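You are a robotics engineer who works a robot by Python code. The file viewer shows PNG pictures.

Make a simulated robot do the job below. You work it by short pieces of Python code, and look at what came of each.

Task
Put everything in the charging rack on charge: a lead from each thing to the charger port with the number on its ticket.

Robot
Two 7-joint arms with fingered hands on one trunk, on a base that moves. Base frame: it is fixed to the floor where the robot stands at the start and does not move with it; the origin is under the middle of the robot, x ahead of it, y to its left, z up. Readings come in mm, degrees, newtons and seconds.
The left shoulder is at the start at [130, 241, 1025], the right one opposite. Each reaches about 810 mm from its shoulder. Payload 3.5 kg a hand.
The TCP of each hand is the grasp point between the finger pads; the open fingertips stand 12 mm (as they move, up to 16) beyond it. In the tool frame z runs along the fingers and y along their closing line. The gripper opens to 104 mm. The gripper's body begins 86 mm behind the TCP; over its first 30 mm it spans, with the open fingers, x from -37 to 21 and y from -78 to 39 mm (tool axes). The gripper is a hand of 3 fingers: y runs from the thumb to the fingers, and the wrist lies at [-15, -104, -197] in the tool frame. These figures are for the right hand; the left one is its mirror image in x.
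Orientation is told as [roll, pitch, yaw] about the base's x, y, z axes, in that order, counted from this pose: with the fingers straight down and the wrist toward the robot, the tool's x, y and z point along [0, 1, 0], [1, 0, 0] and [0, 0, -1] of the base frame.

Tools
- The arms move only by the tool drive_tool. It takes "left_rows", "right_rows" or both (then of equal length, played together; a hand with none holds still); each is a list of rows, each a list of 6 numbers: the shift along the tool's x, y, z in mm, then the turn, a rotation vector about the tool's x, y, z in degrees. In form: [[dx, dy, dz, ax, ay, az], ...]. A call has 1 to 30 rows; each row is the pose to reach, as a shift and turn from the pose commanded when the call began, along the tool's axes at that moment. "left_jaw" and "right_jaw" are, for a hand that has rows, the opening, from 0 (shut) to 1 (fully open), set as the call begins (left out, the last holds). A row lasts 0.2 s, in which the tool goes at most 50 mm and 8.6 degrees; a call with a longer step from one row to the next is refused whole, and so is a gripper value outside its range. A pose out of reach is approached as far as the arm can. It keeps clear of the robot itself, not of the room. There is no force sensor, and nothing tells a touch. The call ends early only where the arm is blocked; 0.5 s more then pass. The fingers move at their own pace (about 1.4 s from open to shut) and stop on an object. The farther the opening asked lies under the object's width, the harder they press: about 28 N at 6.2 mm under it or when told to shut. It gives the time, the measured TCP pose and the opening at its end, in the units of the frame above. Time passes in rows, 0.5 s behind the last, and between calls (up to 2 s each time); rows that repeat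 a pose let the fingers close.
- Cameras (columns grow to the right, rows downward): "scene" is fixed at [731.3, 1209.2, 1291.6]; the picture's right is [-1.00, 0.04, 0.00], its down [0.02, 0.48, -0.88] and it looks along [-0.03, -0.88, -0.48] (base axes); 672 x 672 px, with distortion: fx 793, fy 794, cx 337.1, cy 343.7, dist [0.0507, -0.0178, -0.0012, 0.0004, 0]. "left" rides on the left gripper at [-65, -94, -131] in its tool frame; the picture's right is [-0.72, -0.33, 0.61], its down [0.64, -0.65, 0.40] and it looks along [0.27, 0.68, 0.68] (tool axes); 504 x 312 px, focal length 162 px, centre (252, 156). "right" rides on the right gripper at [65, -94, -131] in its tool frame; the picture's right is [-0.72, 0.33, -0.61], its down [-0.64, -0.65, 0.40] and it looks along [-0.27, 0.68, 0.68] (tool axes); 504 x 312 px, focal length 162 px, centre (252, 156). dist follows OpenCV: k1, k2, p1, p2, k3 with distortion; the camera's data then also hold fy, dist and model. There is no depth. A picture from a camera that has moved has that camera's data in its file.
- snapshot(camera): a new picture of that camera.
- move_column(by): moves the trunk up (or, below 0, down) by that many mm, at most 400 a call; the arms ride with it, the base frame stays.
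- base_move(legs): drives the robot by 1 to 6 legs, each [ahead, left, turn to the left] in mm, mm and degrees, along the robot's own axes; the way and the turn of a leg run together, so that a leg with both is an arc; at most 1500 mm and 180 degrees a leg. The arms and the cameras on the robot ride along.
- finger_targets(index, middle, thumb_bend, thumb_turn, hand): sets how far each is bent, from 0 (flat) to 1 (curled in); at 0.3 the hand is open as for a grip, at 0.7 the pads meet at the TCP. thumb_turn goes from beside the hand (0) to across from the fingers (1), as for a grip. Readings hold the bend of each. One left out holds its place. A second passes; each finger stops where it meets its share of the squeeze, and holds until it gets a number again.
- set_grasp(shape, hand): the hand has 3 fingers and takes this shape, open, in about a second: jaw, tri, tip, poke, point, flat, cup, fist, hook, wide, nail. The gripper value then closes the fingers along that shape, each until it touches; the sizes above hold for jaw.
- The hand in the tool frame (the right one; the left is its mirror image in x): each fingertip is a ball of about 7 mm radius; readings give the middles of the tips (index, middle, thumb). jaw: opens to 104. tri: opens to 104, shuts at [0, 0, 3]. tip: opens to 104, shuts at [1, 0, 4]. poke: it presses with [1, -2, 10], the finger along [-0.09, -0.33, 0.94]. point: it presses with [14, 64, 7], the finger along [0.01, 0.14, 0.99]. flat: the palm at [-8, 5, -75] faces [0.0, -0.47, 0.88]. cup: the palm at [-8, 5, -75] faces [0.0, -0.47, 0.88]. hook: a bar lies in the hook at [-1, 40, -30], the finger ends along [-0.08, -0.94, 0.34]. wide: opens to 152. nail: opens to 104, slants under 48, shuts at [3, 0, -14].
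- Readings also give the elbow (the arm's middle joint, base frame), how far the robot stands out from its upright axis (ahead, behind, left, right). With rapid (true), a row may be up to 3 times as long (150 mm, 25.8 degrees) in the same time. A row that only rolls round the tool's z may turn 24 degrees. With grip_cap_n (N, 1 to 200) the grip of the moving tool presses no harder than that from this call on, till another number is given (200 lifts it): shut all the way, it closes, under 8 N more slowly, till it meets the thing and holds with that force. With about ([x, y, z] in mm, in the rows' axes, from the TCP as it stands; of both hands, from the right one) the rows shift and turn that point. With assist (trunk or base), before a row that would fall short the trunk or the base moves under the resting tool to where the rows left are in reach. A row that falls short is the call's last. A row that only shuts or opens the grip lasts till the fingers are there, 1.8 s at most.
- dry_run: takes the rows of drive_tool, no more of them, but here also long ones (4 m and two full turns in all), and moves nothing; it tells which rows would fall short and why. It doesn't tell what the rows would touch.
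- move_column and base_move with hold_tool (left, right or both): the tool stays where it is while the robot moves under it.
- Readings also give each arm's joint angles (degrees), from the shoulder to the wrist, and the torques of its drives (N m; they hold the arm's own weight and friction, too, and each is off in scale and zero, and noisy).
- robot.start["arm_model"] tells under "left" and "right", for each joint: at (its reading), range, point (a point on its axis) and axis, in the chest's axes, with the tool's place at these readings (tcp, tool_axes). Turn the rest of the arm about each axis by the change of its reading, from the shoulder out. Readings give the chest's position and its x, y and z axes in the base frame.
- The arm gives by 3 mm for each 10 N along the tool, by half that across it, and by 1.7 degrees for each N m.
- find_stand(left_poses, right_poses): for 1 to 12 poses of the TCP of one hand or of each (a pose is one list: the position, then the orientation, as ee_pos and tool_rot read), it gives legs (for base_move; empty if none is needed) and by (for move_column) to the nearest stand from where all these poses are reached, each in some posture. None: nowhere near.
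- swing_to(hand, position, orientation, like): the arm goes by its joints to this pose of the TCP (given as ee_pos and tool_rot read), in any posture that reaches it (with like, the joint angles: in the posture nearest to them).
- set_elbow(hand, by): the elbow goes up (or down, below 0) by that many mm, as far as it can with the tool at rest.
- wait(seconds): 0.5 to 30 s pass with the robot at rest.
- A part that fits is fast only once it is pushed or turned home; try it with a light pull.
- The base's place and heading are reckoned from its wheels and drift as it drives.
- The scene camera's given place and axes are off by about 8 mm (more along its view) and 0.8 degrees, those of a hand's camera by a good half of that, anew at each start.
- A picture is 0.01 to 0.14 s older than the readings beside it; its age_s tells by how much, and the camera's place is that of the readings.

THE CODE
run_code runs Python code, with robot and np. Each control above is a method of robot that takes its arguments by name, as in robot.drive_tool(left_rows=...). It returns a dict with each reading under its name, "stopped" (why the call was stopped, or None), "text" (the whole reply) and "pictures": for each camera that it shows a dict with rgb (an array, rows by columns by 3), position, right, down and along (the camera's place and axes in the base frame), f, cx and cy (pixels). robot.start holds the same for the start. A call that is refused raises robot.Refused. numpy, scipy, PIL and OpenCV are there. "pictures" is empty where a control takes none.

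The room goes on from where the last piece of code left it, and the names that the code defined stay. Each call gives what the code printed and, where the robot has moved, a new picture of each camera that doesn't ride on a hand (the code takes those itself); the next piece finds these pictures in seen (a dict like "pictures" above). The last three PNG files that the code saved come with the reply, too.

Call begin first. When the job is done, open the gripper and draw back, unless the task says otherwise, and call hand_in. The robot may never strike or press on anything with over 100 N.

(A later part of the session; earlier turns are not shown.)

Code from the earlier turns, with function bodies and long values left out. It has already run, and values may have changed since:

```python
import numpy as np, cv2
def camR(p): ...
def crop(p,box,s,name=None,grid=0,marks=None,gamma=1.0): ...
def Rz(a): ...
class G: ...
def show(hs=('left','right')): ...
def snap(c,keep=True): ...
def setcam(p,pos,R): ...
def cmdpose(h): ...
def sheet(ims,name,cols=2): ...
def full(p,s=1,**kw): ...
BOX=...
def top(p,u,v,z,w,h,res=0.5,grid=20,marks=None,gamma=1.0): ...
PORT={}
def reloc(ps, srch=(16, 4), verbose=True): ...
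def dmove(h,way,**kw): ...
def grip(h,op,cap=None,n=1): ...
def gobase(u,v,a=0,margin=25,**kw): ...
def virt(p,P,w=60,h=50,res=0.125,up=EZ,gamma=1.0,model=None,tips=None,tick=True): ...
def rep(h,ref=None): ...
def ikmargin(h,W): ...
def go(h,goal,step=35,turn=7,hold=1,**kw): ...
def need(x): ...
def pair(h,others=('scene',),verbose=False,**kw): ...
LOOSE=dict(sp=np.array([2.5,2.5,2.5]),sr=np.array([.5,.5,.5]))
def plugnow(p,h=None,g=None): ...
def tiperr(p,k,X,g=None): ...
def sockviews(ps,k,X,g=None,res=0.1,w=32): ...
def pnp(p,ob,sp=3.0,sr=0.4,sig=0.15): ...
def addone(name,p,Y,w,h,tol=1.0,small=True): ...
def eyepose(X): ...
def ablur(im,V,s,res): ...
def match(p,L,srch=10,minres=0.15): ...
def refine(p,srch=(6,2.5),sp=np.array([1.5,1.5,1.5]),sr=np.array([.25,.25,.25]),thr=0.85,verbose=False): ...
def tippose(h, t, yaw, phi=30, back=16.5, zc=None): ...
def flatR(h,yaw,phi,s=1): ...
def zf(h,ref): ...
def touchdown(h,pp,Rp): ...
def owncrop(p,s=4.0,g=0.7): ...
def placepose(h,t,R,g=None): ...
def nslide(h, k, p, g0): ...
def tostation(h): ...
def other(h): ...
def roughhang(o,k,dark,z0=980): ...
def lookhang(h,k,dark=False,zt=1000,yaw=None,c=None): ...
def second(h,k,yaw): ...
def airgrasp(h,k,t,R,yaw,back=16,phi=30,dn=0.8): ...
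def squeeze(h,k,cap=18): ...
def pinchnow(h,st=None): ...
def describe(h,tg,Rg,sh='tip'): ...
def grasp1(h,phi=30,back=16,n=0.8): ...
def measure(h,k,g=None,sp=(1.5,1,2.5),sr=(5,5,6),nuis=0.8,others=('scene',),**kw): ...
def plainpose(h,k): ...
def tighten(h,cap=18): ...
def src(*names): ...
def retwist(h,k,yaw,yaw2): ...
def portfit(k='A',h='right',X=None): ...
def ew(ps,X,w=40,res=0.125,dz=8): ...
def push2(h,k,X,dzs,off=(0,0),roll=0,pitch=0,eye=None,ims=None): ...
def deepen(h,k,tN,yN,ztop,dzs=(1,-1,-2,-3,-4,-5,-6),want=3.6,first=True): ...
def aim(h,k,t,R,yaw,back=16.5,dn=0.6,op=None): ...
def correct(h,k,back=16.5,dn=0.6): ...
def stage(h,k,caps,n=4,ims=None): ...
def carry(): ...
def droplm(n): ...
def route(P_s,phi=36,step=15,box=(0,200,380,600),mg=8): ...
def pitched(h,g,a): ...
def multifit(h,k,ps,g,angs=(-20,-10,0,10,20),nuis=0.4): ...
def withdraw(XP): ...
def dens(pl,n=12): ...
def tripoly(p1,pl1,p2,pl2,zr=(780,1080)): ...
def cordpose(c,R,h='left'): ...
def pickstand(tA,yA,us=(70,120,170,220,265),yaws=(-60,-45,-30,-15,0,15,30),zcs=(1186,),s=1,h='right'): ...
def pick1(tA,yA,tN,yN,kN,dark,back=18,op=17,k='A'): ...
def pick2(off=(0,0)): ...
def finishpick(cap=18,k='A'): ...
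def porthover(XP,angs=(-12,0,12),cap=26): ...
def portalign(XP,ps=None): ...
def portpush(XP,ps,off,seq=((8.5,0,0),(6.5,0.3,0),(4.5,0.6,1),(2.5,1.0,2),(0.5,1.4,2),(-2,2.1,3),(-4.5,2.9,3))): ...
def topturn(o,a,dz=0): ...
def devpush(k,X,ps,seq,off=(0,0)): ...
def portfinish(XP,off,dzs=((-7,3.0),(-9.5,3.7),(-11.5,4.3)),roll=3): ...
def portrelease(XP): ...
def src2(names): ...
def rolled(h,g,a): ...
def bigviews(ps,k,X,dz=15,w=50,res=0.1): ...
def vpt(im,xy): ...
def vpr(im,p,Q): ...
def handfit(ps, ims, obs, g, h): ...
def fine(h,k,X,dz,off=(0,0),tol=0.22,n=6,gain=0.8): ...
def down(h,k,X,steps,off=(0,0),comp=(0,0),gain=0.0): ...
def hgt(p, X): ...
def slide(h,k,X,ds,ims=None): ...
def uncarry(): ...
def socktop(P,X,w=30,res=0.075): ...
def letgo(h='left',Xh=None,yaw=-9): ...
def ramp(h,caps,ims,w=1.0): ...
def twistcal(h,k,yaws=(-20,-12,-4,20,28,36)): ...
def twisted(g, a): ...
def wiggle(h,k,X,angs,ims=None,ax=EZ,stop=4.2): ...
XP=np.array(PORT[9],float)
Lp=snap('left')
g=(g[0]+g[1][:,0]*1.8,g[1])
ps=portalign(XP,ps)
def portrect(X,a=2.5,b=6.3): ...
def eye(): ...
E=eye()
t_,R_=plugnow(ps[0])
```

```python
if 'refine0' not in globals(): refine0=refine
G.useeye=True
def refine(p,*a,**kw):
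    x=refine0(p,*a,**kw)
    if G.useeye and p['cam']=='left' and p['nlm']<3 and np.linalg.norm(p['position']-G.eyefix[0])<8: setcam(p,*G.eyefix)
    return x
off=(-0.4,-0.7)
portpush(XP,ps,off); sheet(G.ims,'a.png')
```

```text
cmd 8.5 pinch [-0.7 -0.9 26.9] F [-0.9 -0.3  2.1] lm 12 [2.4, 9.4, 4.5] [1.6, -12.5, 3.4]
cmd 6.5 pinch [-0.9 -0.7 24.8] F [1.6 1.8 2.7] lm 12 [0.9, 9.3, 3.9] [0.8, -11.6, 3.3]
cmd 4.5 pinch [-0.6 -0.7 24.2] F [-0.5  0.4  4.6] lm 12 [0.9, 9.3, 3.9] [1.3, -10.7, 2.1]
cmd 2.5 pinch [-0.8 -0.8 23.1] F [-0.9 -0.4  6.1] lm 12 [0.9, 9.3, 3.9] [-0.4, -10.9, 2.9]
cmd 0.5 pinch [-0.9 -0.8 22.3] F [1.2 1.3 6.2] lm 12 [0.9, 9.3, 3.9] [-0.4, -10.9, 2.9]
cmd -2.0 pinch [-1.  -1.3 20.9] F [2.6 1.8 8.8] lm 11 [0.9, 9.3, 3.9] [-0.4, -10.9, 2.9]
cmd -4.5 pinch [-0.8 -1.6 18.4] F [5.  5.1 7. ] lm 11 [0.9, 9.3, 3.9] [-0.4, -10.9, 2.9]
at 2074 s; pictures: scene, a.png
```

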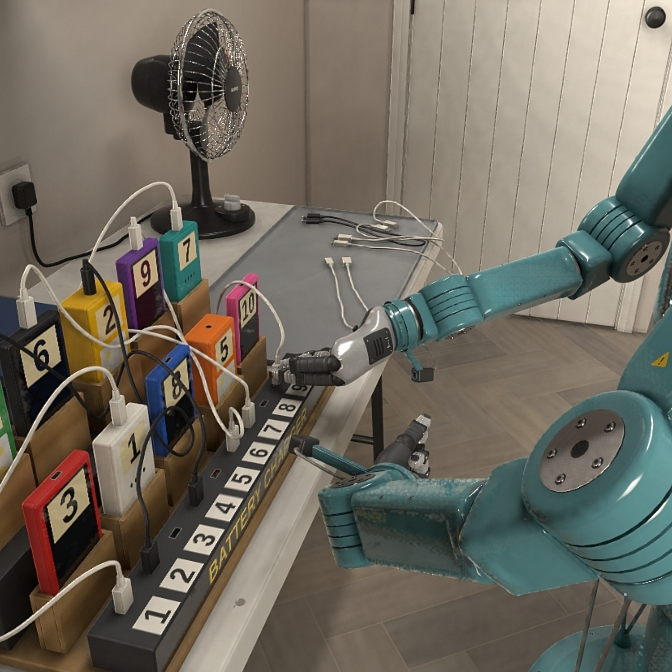

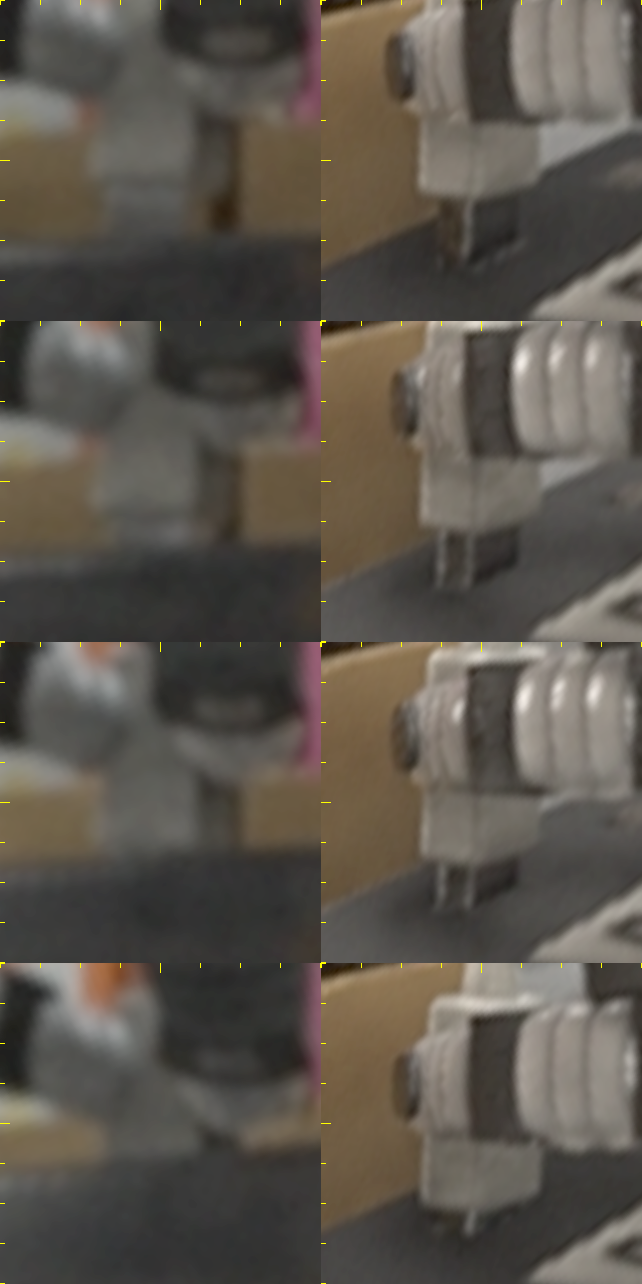

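```python
portfinish(XP,off); sheet(G.ims,'a.png')
```

```text
cmd -7.0 pinch [-0.8 -1.7 18. ] F [ 2.1  2.6 11. ] lm 11 [0.9, 9.3, 3.9] [-0.4, -10.9, 2.9]
cmd -9.5 pinch [-0.9 -1.3 16.5] F [ 0.9  2.3 13.2] lm 10 [0.9, 9.3, 3.9] [-0.4, -10.9, 2.9]
cmd -11.5 pinch [-0.7 -1.1 16.2] F [ 2.6  3.4 13.7] lm 11 [0.9, 9.3, 3.9] [-0.4, -10.9, 2.9]
cmd -2.0 pinch [-0.8 -0.9 17.8] F [0.8 1.2 4.3] lm 11 [0.9, 9.3, 3.9] [1.7, -10.6, 2.2]
cmd 2.5 pinch [-0.3 -1.5 19.1] F [ 4.  -0.1 -2. ] lm 11 [0.9, 9.3, 3.9] [2.4, -11.9, 2.4]
cmd -7.0 pinch [-0.5 -1.  17.7] F [-0.9 -0.5  9.6] lm 11 [0.9, 9.3, 3.9] [0.3, -10.5, 3.2]
cmd -1.5 pinch [-0.6 -1.1 18.3] F [2.8 0.8 2. ] lm 11 [0.9, 9.3, 3.9] [2.7, -11.0, 3.4]
at 2082 s; pictures: scene, a.png
```

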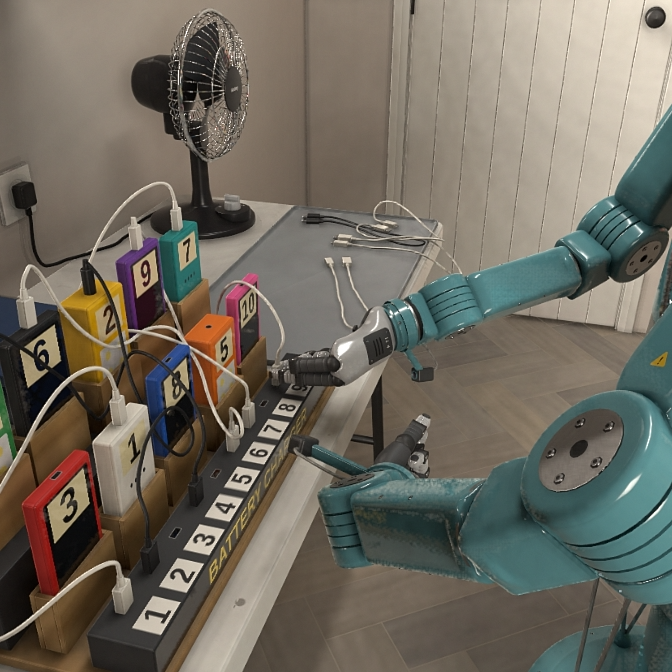

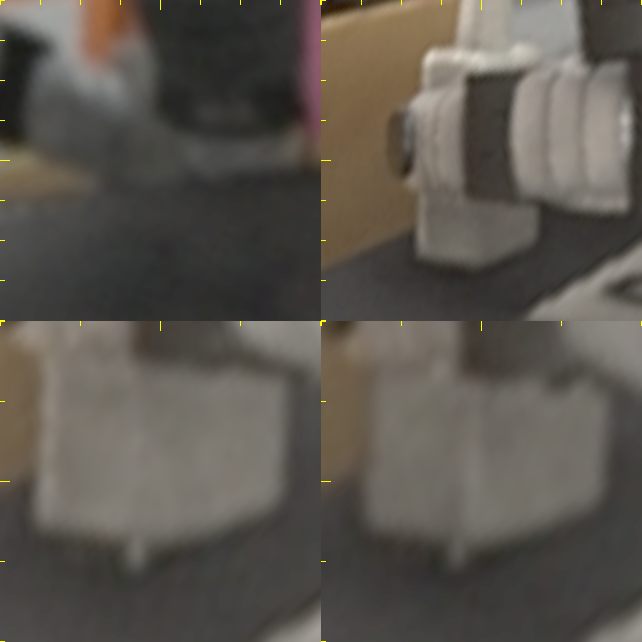

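```python
ims=[]
def look9(X): 
    E=snap('left'); refine(E,**LOOSE); return virt(E,X+[0,0,3],30,20,0.0625,gamma=0.5,tips=[(np.array(X)+[i*4.3,j*8,0],0.1) for i in(-1,1) for j in(-1,1)])
for dz,dv in ((-7,2.6),(-11,3.8),(-13,4.3),(-15,4.8),(-6,2.2),(-2,1)):
    push2('right','A',XP,[dz],off=(off[0],off[1]-dv),roll=3); ims.append(look9(XP))
sheet(ims,'a.png')
```

```text
cmd -7.0 pinch [-0.9 -1.2 17.1] F [-1.4 -0.6  9.9] lm 11 [0.9, 9.3, 3.9] [0.7, -11.2, 2.2]
cmd -11.0 pinch [-0.9 -0.2 16. ] F [ 0.3  1.2 12.6] lm 10 [0.9, 9.3, 3.9] [-1.4, -10.7, 2.3]
cmd -13.0 pinch [-1.   0.2 14.9] F [-0.7  2.  15.2] lm 10 [0.9, 9.3, 3.9] [-1.4, -10.7, 2.3]
cmd -15.0 pinch [-1.4  1.  11.3] F [ 0.8  3.8 12.7] lm 9 [1.1, 11.1, 3.6] [-5.0, -8.8, 1.3]
cmd -6.0 pinch [-1.   0.2 13.7] F [-0.3  2.4  2.9] lm 10 [1.1, 11.1, 3.6] [-3.1, -10.5, 1.9]
cmd -2.0 pinch [-0.9 -1.  15.1] F [-0.1  0.7 -1.4] lm 11 [1.2, 9.9, 4.1] [-1.2, -10.3, 1.5]
at 2089 s; pictures: scene, a.png
```

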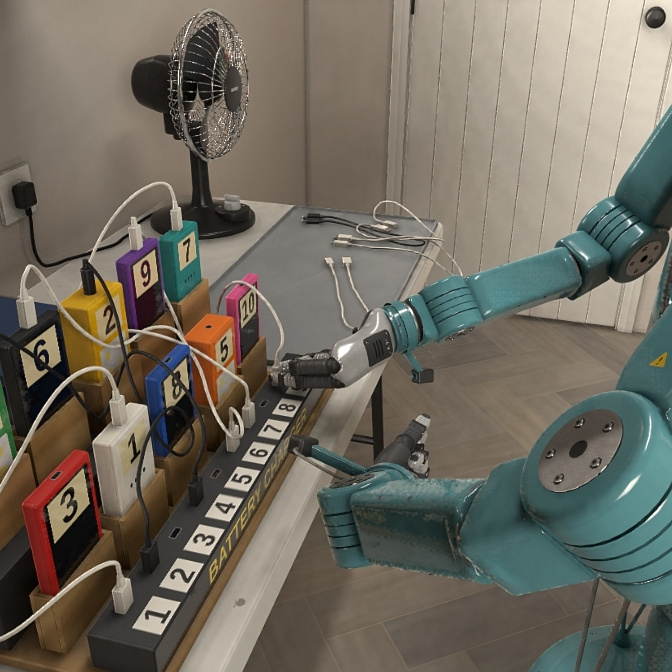

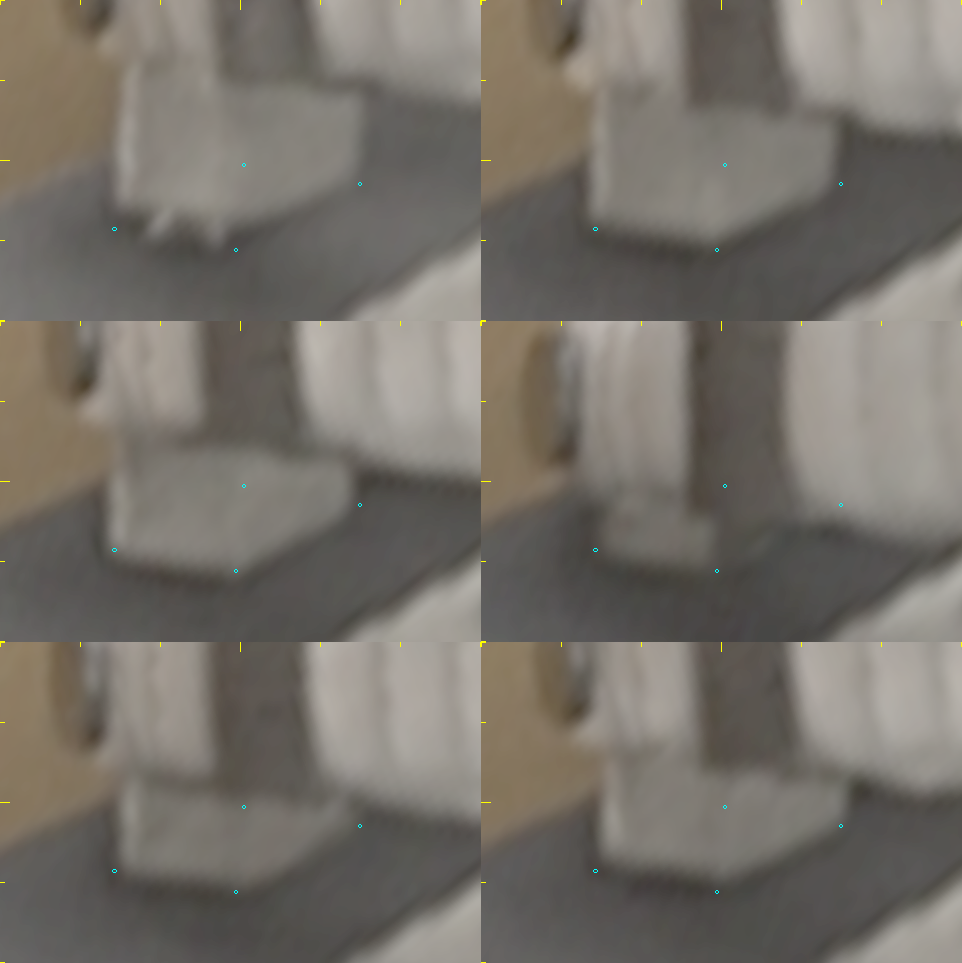

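```python
ims=[]
for dz,dv in ((-9,3.0),(-6,2.0)):
    push2('right','A',XP,[dz],off=(off[0],off[1]-dv),roll=3); ims.append(look9(XP))
portrelease(XP); ims.append(look9(XP)); sheet(ims+G.ims[1:],'a.png')
```

```text
cmd -9.0 pinch [-0.7 -0.4 13.6] F [1.3 2.1 5.7] lm 10 [1.2, 9.9, 4.1] [-1.8, -9.7, 2.2]
cmd -6.0 pinch [-0.8 -0.7 14.1] F [2.1 2.9 2.3] lm 10 [1.2, 9.9, 4.1] [-1.1, -10.0, 2.7]
at 2095 s; pictures: scene, a.png
```

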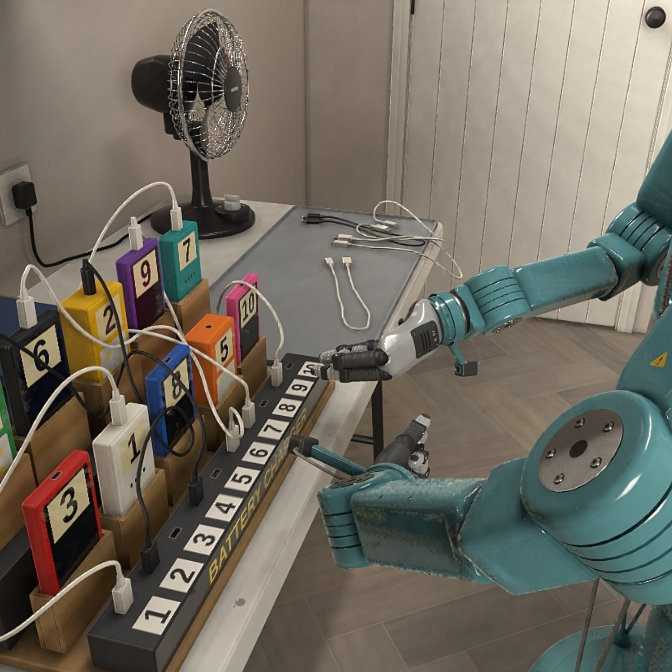

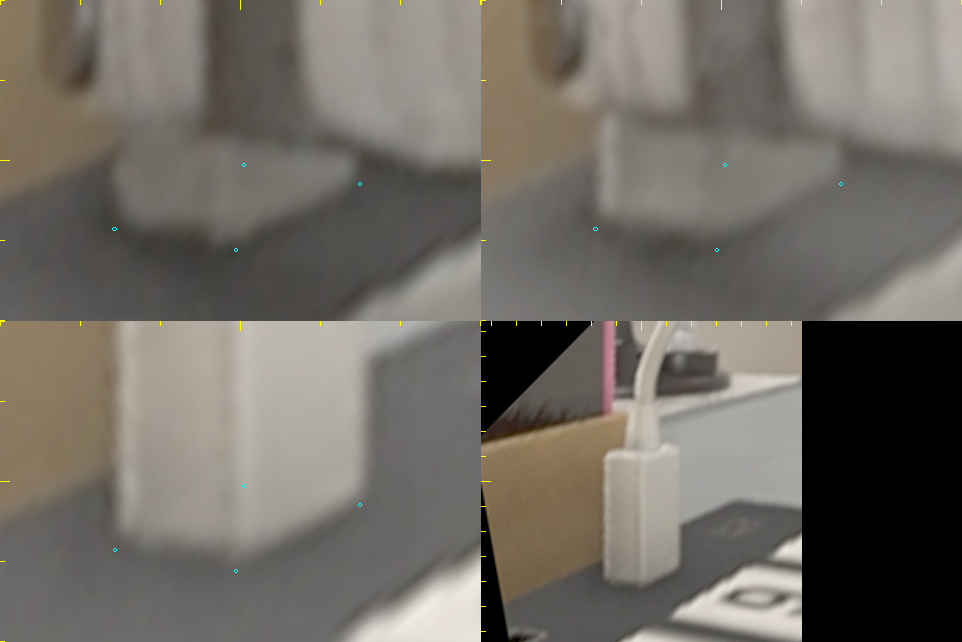

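```python
G.useeye=False; withdraw(XP); BOX['port9']=((610,570,780),(665,625,920)); G.done.append(9); print(G.done); show()
S=snap('scene'); crop(S,(280,180,480,350),4).save('a.png')
```

```text
[1, 6, 4, 2, 7, 9]
left [ 526.9  841.1 1179.3] rpy [-0.2  0.1 -0.3] open 6.4 q [104, 63, -58, 116, 80, -100, 48]
right [ 572.6  287.5 1151.7] rpy [ 0.  -0.2  0.1] open 22.5 q [80, 39, -30, 110, 54, -116, 40]
base [ 55.9 544.1  -0.4] chest [ 106.  547. 1192.] t 2109.7
at 2110 s; pictures: scene, a.png
```

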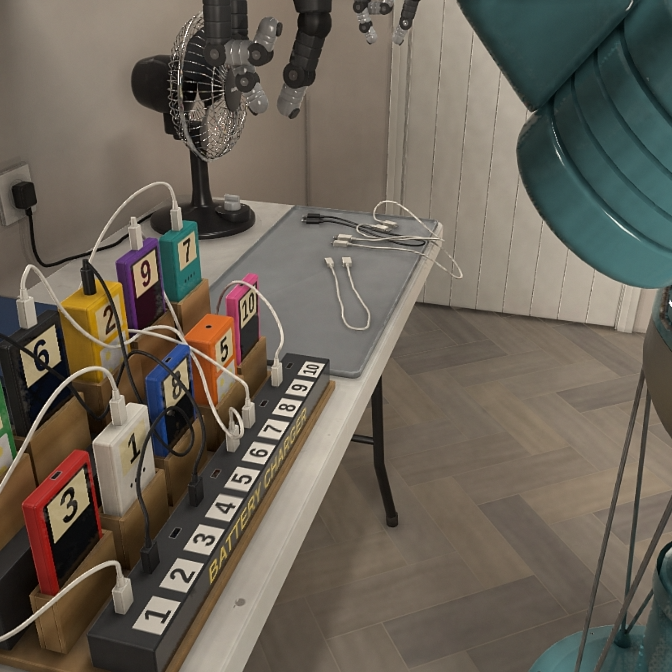

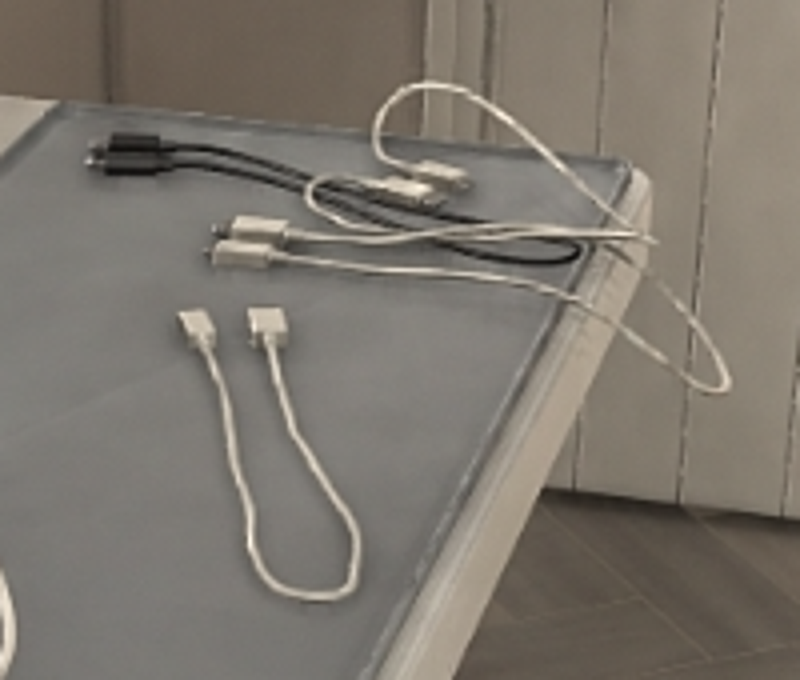

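```python
src2(['stand','standscore','tippose','flatR','fitflat','findflat','placepose','top'])
for nm,tA,yA in [('W3',(672,93),-68),('W6',(717,-6),0),('W7',(637,-75),160),('B3',(814,-101),13)]:
    print(nm); 
    try: print(pickstand(np.array([*tA,746.3]),yA,yaws=(-60,-45,-30,-15,0,15,30,45,60)))
    except Exception as e: print('ERR',e)
```

```text
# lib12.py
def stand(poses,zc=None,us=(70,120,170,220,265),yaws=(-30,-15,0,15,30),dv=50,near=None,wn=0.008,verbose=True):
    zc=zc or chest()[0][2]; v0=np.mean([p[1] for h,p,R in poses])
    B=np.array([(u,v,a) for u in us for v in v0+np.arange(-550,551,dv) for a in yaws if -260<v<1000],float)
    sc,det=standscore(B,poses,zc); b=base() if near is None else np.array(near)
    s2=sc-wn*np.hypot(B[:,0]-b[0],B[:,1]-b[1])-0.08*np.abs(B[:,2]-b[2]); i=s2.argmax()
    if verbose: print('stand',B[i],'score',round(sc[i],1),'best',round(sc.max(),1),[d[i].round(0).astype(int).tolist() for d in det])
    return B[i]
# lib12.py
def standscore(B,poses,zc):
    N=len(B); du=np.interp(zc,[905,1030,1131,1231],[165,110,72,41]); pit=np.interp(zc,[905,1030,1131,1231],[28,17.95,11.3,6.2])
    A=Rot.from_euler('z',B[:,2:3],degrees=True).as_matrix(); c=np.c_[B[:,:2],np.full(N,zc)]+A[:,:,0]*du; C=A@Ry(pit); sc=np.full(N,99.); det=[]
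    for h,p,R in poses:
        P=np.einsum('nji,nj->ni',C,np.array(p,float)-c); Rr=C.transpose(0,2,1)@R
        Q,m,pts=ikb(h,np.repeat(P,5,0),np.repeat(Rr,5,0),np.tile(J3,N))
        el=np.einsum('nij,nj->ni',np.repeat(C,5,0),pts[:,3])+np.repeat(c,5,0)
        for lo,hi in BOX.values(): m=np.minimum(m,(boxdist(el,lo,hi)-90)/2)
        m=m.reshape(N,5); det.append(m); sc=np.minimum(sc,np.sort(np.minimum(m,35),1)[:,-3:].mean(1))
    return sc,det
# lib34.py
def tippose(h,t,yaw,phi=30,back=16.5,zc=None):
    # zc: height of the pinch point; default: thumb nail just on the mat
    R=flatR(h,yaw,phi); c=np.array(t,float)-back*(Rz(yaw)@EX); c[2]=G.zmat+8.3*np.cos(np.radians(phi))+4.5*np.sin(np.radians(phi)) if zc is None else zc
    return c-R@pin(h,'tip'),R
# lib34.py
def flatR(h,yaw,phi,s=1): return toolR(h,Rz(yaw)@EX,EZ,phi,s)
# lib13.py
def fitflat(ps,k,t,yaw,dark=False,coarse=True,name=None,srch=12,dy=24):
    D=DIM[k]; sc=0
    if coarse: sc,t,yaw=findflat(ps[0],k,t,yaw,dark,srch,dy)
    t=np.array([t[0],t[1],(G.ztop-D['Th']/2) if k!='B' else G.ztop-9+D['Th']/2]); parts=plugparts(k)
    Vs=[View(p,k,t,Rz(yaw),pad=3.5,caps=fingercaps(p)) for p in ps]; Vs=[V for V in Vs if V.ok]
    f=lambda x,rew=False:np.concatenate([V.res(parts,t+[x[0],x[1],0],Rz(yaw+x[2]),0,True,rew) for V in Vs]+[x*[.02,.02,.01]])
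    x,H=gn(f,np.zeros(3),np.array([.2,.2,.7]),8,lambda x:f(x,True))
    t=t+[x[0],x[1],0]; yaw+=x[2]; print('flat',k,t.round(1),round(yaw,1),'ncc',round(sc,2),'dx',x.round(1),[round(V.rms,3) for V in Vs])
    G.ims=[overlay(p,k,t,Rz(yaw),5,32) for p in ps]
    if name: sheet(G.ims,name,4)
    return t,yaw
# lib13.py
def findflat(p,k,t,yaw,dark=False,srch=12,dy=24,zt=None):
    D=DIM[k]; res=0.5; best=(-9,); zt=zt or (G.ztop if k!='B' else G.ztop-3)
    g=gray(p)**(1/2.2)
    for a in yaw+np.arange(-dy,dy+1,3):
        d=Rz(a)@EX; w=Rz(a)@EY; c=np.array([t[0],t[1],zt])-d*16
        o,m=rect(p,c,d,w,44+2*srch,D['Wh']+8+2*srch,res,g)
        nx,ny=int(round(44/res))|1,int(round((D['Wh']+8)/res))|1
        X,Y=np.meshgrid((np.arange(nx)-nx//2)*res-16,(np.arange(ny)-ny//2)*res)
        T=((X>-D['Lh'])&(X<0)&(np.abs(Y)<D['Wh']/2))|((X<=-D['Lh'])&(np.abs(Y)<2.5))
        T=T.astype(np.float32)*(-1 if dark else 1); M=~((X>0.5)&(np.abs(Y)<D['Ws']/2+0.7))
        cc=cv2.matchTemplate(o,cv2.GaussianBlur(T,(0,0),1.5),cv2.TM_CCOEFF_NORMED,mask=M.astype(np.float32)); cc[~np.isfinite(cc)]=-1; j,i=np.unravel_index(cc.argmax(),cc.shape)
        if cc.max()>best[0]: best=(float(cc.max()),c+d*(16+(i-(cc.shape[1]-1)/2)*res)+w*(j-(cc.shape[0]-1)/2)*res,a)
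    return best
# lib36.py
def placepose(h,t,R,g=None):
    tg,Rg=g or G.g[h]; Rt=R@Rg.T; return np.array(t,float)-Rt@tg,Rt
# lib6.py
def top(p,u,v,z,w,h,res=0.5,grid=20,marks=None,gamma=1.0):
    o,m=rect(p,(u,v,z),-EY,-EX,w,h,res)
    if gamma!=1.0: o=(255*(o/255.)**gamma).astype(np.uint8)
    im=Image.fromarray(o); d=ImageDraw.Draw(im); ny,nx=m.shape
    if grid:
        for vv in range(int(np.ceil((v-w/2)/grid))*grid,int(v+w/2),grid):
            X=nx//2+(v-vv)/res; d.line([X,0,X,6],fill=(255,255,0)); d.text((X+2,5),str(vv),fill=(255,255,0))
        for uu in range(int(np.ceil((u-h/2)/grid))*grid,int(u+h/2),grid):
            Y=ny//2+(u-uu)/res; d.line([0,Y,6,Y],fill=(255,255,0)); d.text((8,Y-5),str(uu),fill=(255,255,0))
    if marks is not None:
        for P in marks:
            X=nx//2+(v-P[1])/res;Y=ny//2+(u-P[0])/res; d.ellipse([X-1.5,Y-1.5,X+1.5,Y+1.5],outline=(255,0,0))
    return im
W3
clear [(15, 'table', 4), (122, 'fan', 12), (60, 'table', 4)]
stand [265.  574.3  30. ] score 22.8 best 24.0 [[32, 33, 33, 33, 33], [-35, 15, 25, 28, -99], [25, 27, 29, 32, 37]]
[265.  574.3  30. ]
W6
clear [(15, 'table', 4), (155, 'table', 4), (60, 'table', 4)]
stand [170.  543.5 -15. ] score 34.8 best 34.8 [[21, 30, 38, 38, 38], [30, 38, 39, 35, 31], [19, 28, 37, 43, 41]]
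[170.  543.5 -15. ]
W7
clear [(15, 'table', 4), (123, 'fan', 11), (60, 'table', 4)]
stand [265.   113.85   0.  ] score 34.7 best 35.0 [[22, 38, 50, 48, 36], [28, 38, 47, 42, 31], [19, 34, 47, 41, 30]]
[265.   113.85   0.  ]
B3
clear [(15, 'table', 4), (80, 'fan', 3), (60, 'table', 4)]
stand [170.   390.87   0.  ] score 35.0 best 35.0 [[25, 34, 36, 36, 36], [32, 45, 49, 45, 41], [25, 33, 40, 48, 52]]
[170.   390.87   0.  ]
at 2110 s; pictures: none, as the robot has not moved
```

```python
tA=np.array([717,-6,746.3]); yA=0
need(gobase(170,400,-10)); reloc([snap('left'),snap('right')]); grip('right',17,cap=200,n=1)
pp,Rp=tippose('right',tA,yA,28)
need(go('right',(pp+[-70,20,150],Rp),hold=2)); show()
P=snap('right'); sheet([top(P,640,-20,746,320,440,0.5,gamma=0.8)],'a.png'); full(P,2).save('b.png')
```

```text
left dx [-0.14 -0.49  0.21  0.01 -0.   -0.02] lm 5/5 med 0.02
right no landmarks
left [ 684.9  615.3 1180.7] rpy [-0.1 -0.1 -9.7] open 6.4 q [104, 63, -58, 116, 80, -100, 48]
right [629.1  13.4 904. ] rpy [ 28.2  -0.1 -90.1] open 17.1 q [48, 46, -53, 119, 13, -110, 134]
base [174.  405.9  -9.9] chest [ 221.  395. 1192.] t 2117.1
at 2117 s; pictures: scene, a.png, b.png
```

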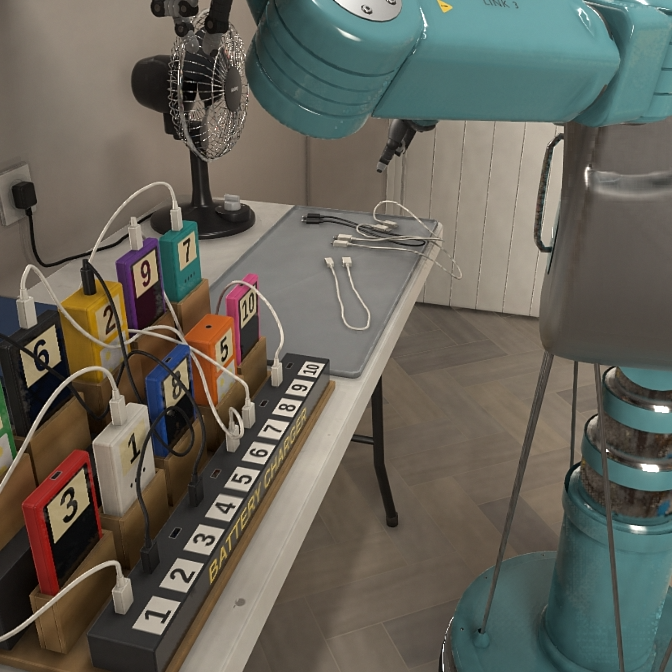

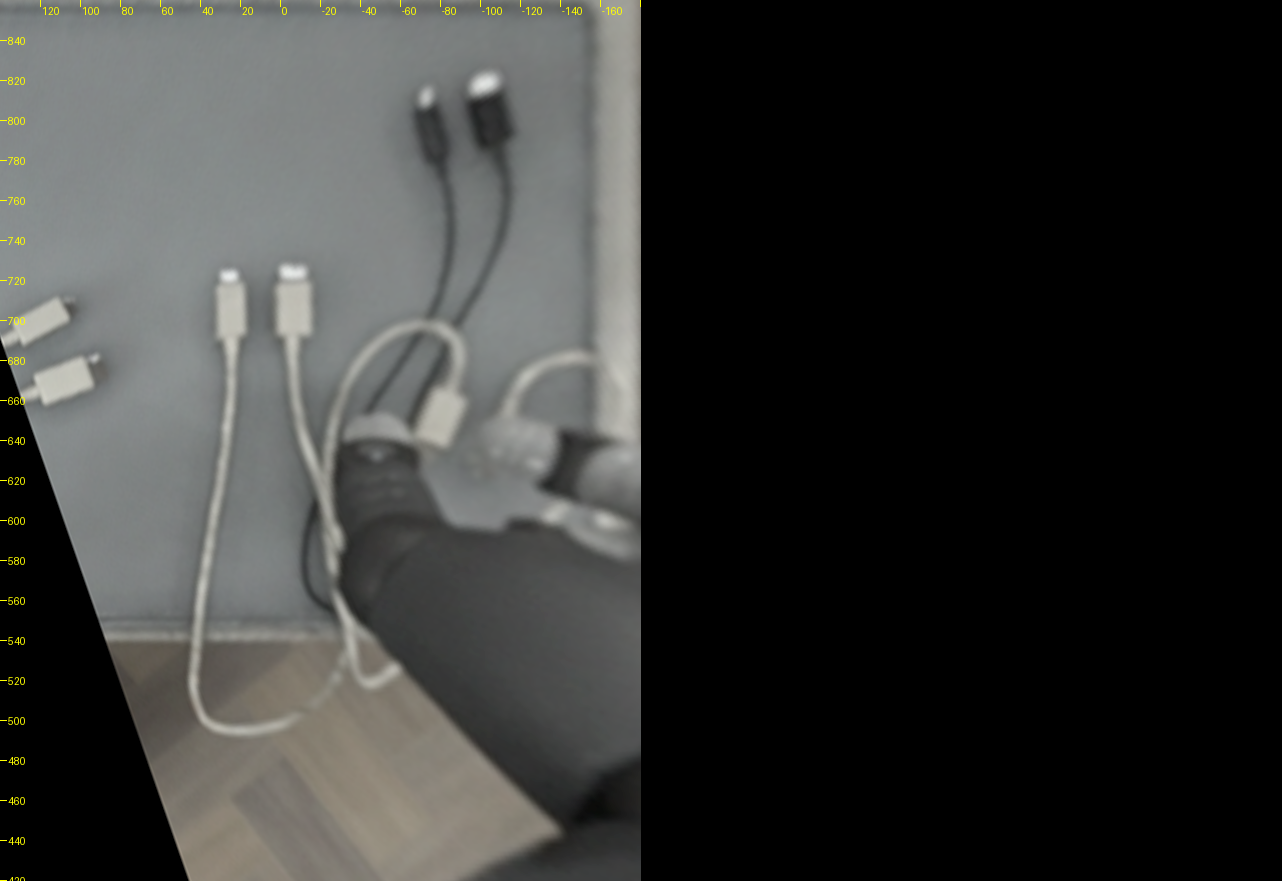

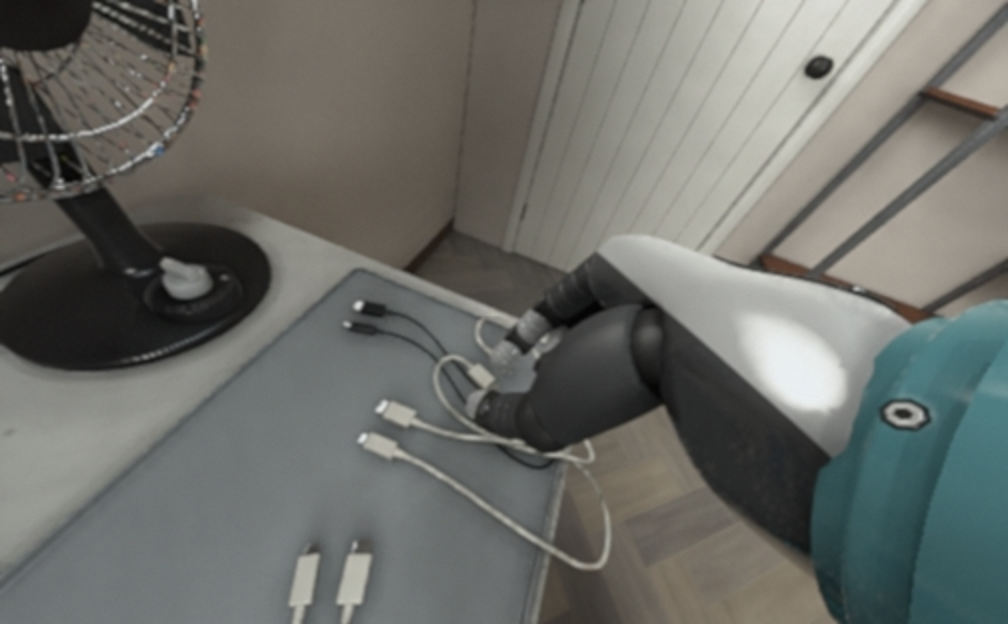

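```python
ims=[]; Ps=[]
for d in ([-30,-50,75],[-30,-110,75]):
    need(dmove('right',(pp+np.array(d,float),Rp),step=25,hold=2,margin=15)); P=snap('right'); Ps.append(P); print(P['position'].round())
    ims.append(top(P,600,-30,750,160,240,0.3,gamma=0.8))
sheet(ims,'a.png'); S=snap('scene'); crop(S,(350,205,470,285),8).save('b.png')
```

```text
[663.  38. 977.]
[664. -21. 978.]
at 2120 s; pictures: scene, a.png, b.png
```

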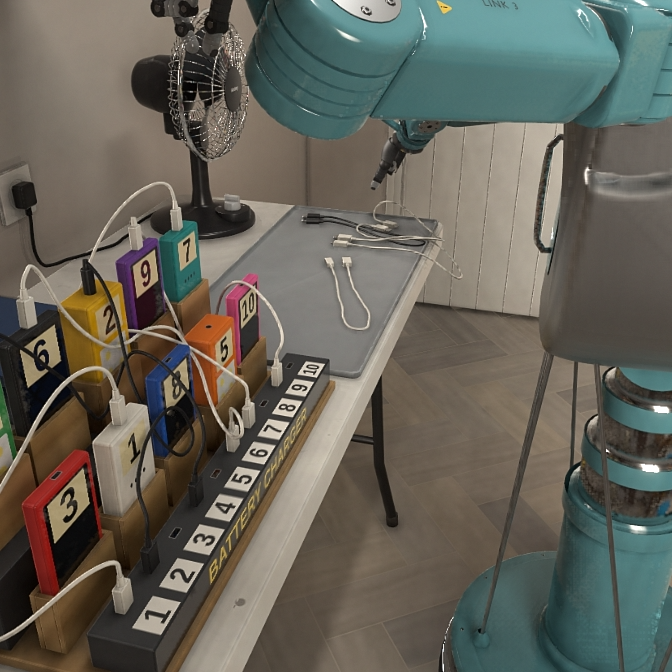

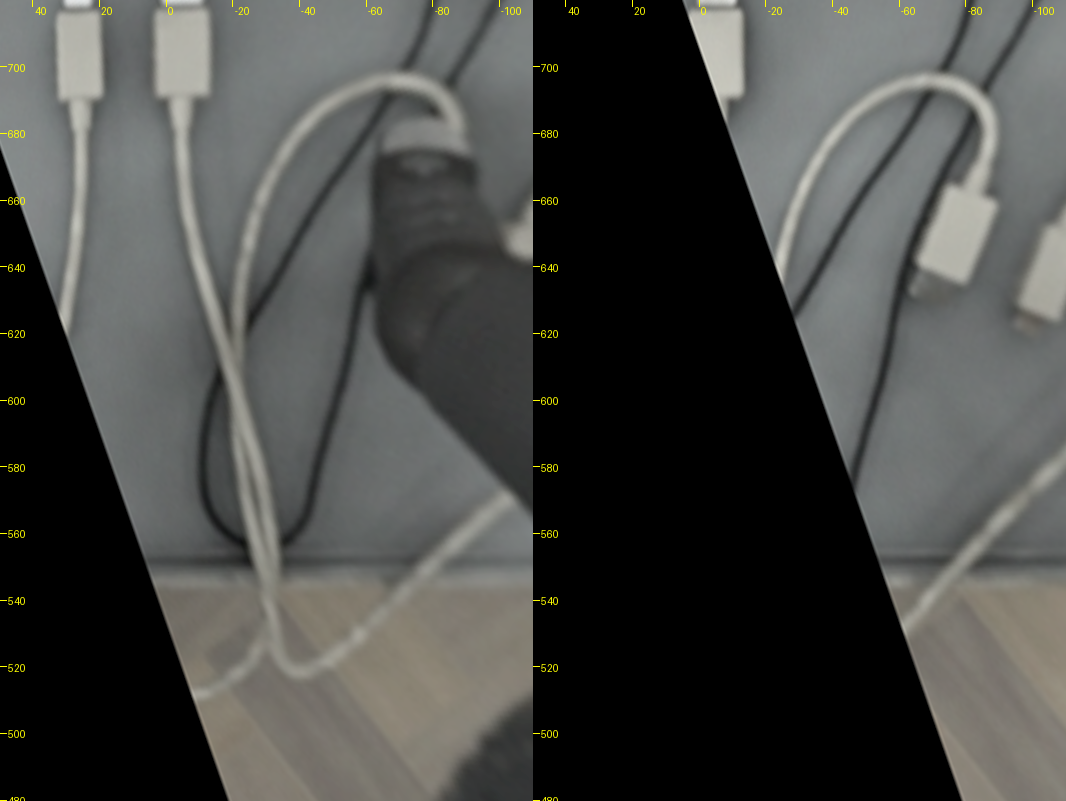

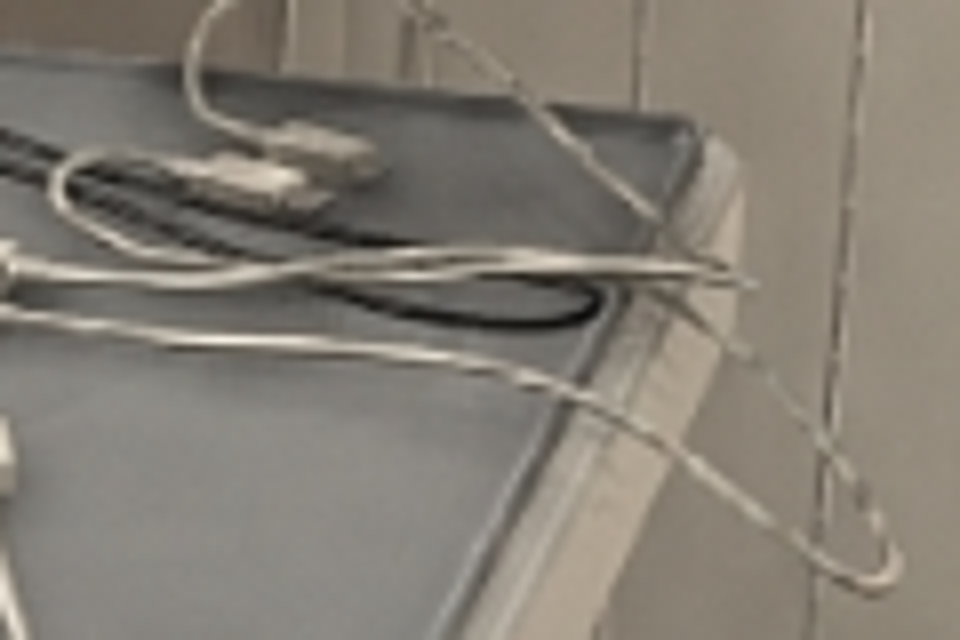

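```python
print(ikmargin('right',[(pp+[0,0,140],Rp),(pp+[-45,0,45],Rp),(pp,Rp)]).round())
need(dmove('right',(pp+[-40,0,80],Rp),step=25,margin=15))
pick1(tA,yA,np.array([717,26,746.3]),0,'C',False,look=(-45,0,45)); sheet(G.ims,'a.png'); show()
```

```text
[20. 24. 25.]
flat A [717.4  -5.4 746. ] 0.4 ncc 0.96 dx [-0.1  0.1  3.4] [0.033]
flat C [717.1  25.8 746. ] 2.0 ncc 0.95 dx [ 0.6 -0.7  2. ] [0.026]
tips rel [[-20.1, -15.1, 18.8], [-20.3, 17.5, 20.1]]
left [ 684.8  615.2 1180.6] rpy [-0.1  0.  -9.7] open 6.4 q [104, 63, -58, 116, 80, -100, 48]
right [695.8  -5.3 767.9] rpy [ 27.8   0.4 -89.5] open 17.1 q [45, 34, -58, 84, 4, -84, 135]
base [174.  405.9  -9.9] chest [ 221.  394. 1191.] t 2124.1
at 2124 s; pictures: scene, a.png
```

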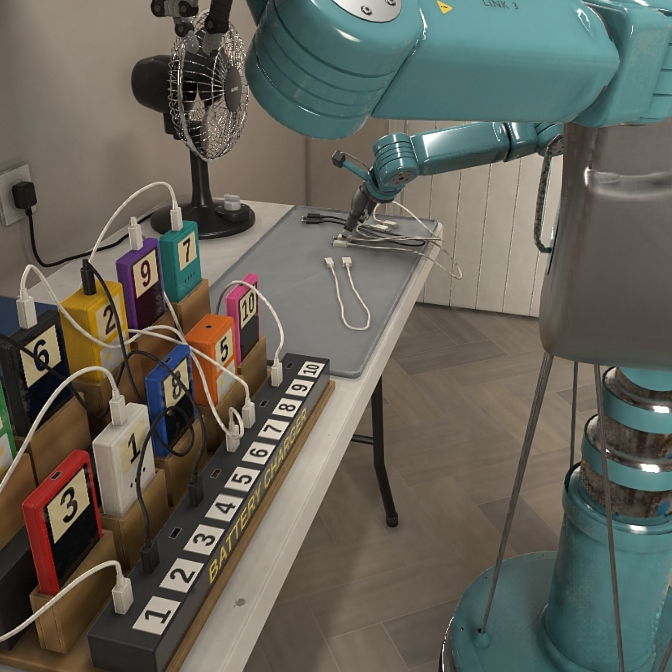

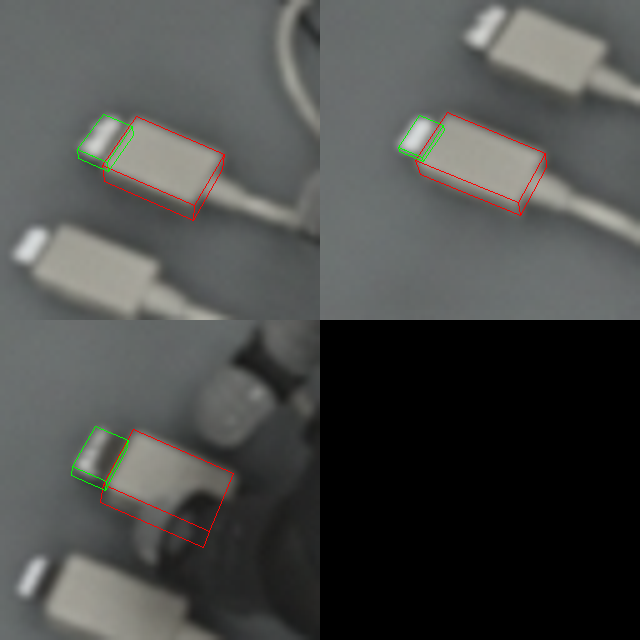

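```python
pick2(off=(0.5,-0.9)); sheet(G.ims,'a.png')
```

```text
['dz 4.1 F 0.3', 'dz 1.9 F 1.4', 'dz 1.5 F 6.3', 'dz 1.6 F 9.4']
right  op 11.4 [0.8, 12.1, 3.7] [0.7, -15.0, 3.0]
right  op 10.2 [0.8, 12.1, 3.7] [-0.4, -14.5, 3.0]
right pinch(back,w,n) [16.7  0.6  8.5] rot(tw,pitch,yaw) [-2.  -2.   3.6] tip [17.9 -1.5 23.1]
at 2131 s; pictures: scene, a.png
```

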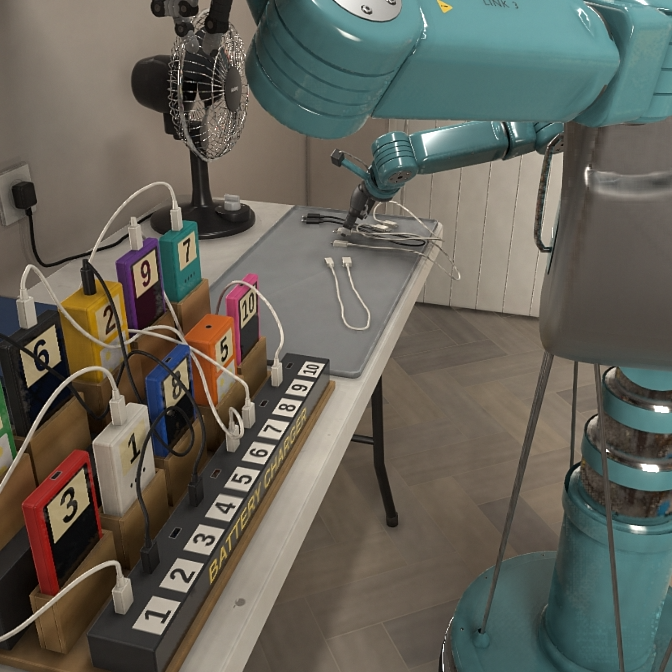

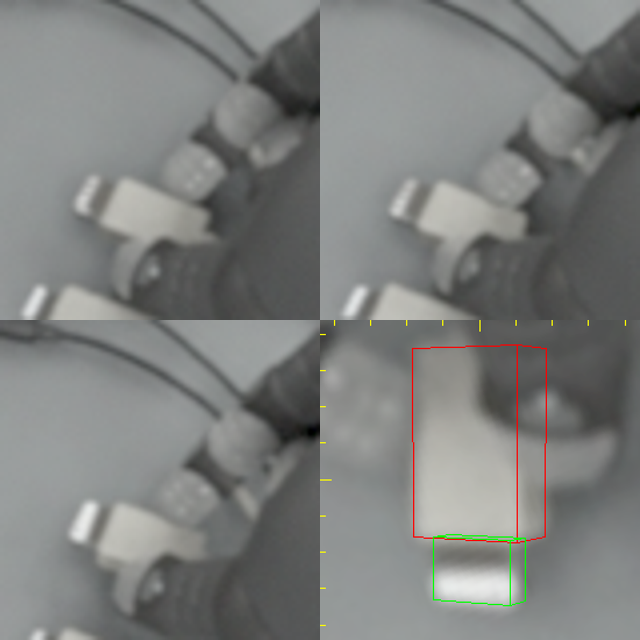

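```python
K=G.pk
deepen('right','A',K['tN']+Rz(K['yN'])@[4,0,0],K['yN'],750.3,dzs=(1,-1,-2.5,-4,-5,-6,-7,-8),want=3.2); i1=G.ims
sheet(i1,'a.png')
```

```text
right pinch(back,w,n) [16.7  0.5  7. ] rot(tw,pitch,yaw) [-2.  -2.   2.8] tip [18.6 -1.5 21.9]
cmd 1 dz -2.2 F 1.5 right pinch(back,w,n) [16.7 -0.   7. ] rot(tw,pitch,yaw) [-2.1 -2.3  2.7] tip [18.7 -1.5 21.7]
cmd -1 dz -0.7 F 3.6 right pinch(back,w,n) [16.6 -0.1  6.3] rot(tw,pitch,yaw) [-2.2 -2.4  2.4] tip [18.9 -1.4 21.1]
cmd -2.5 dz -3.8 F 5.3 right pinch(back,w,n) [16.7 -0.1  4. ] rot(tw,pitch,yaw) [-2.3 -2.1  2.4] tip [20.  -1.5 19.2]
cmd -4 dz -3.3 F 4.0 right pinch(back,w,n) [16.5 -0.   3.4] rot(tw,pitch,yaw) [-2.1 -2.6  2.6] tip [20.2 -1.5 18.3]
cmd -5 dz -5.1 F 5.0 right pinch(back,w,n) [16.5  0.1  2.4] rot(tw,pitch,yaw) [-2.1 -2.8  2.8] tip [20.7 -1.6 17.4]
right  op 12.3 [0.0, 13.3, 3.0] [1.4, -15.0, 3.2]
at 2136 s; pictures: scene, a.png
```

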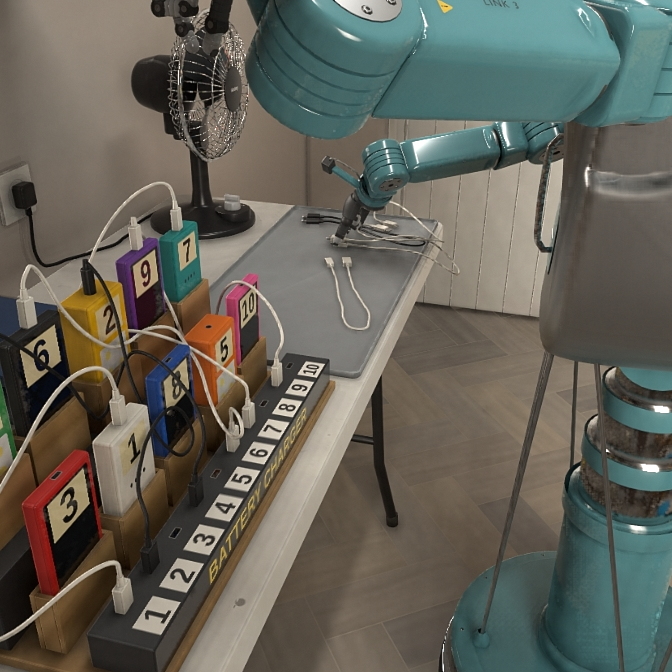

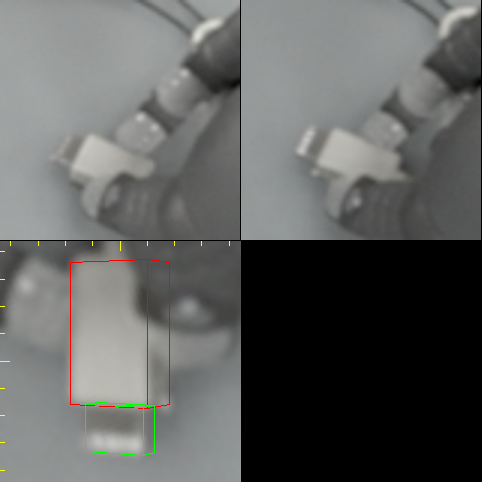

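```python
P=finishpick(18); i1=G.ims
def lifts(ways,box=(280,100,500,330),s=2.2,step=15):
    ims=[]
    for p_,R_ in ways:
        need(dmove('right',(np.array(p_,float),R_),step=step,hold=2,margin=15)); ims.append(crop(snap('scene'),box,s))
    rep('right'); return ims
R0_=cmdpose('right')[1]
ims=lifts([((690,0,830),R0_),((660,-40,900),R0_),((640,-50,980),R0_)])
sheet(ims,'a.png'); sheet(i1,'b.png')
```

```text
right pinch(back,w,n) [16.5  0.7  3.6] rot(tw,pitch,yaw) [-2.6 -2.9  2.9] tip [20.3 -1.6 18.4]
right  op 10.9 [0.0, 12.9, 3.8] [1.0, -13.5, 2.1]
fit A dx [ 0.3 -0.   0.3  0.4 -0.1 -0.6] sd [0.65 0.63 1.22 3.15 4.25 2.52] [0.061]
right pinch(back,w,n) [16.8 -0.6  2.2] rot(tw,pitch,yaw) [-1.8 -2.9  2.3] tip [21.1 -1.5 17.3]
right  op 11.9 [0.9, 12.6, 4.4] [1.0, -13.5, 2.1]
at 2146 s; pictures: scene, a.png, b.png
```

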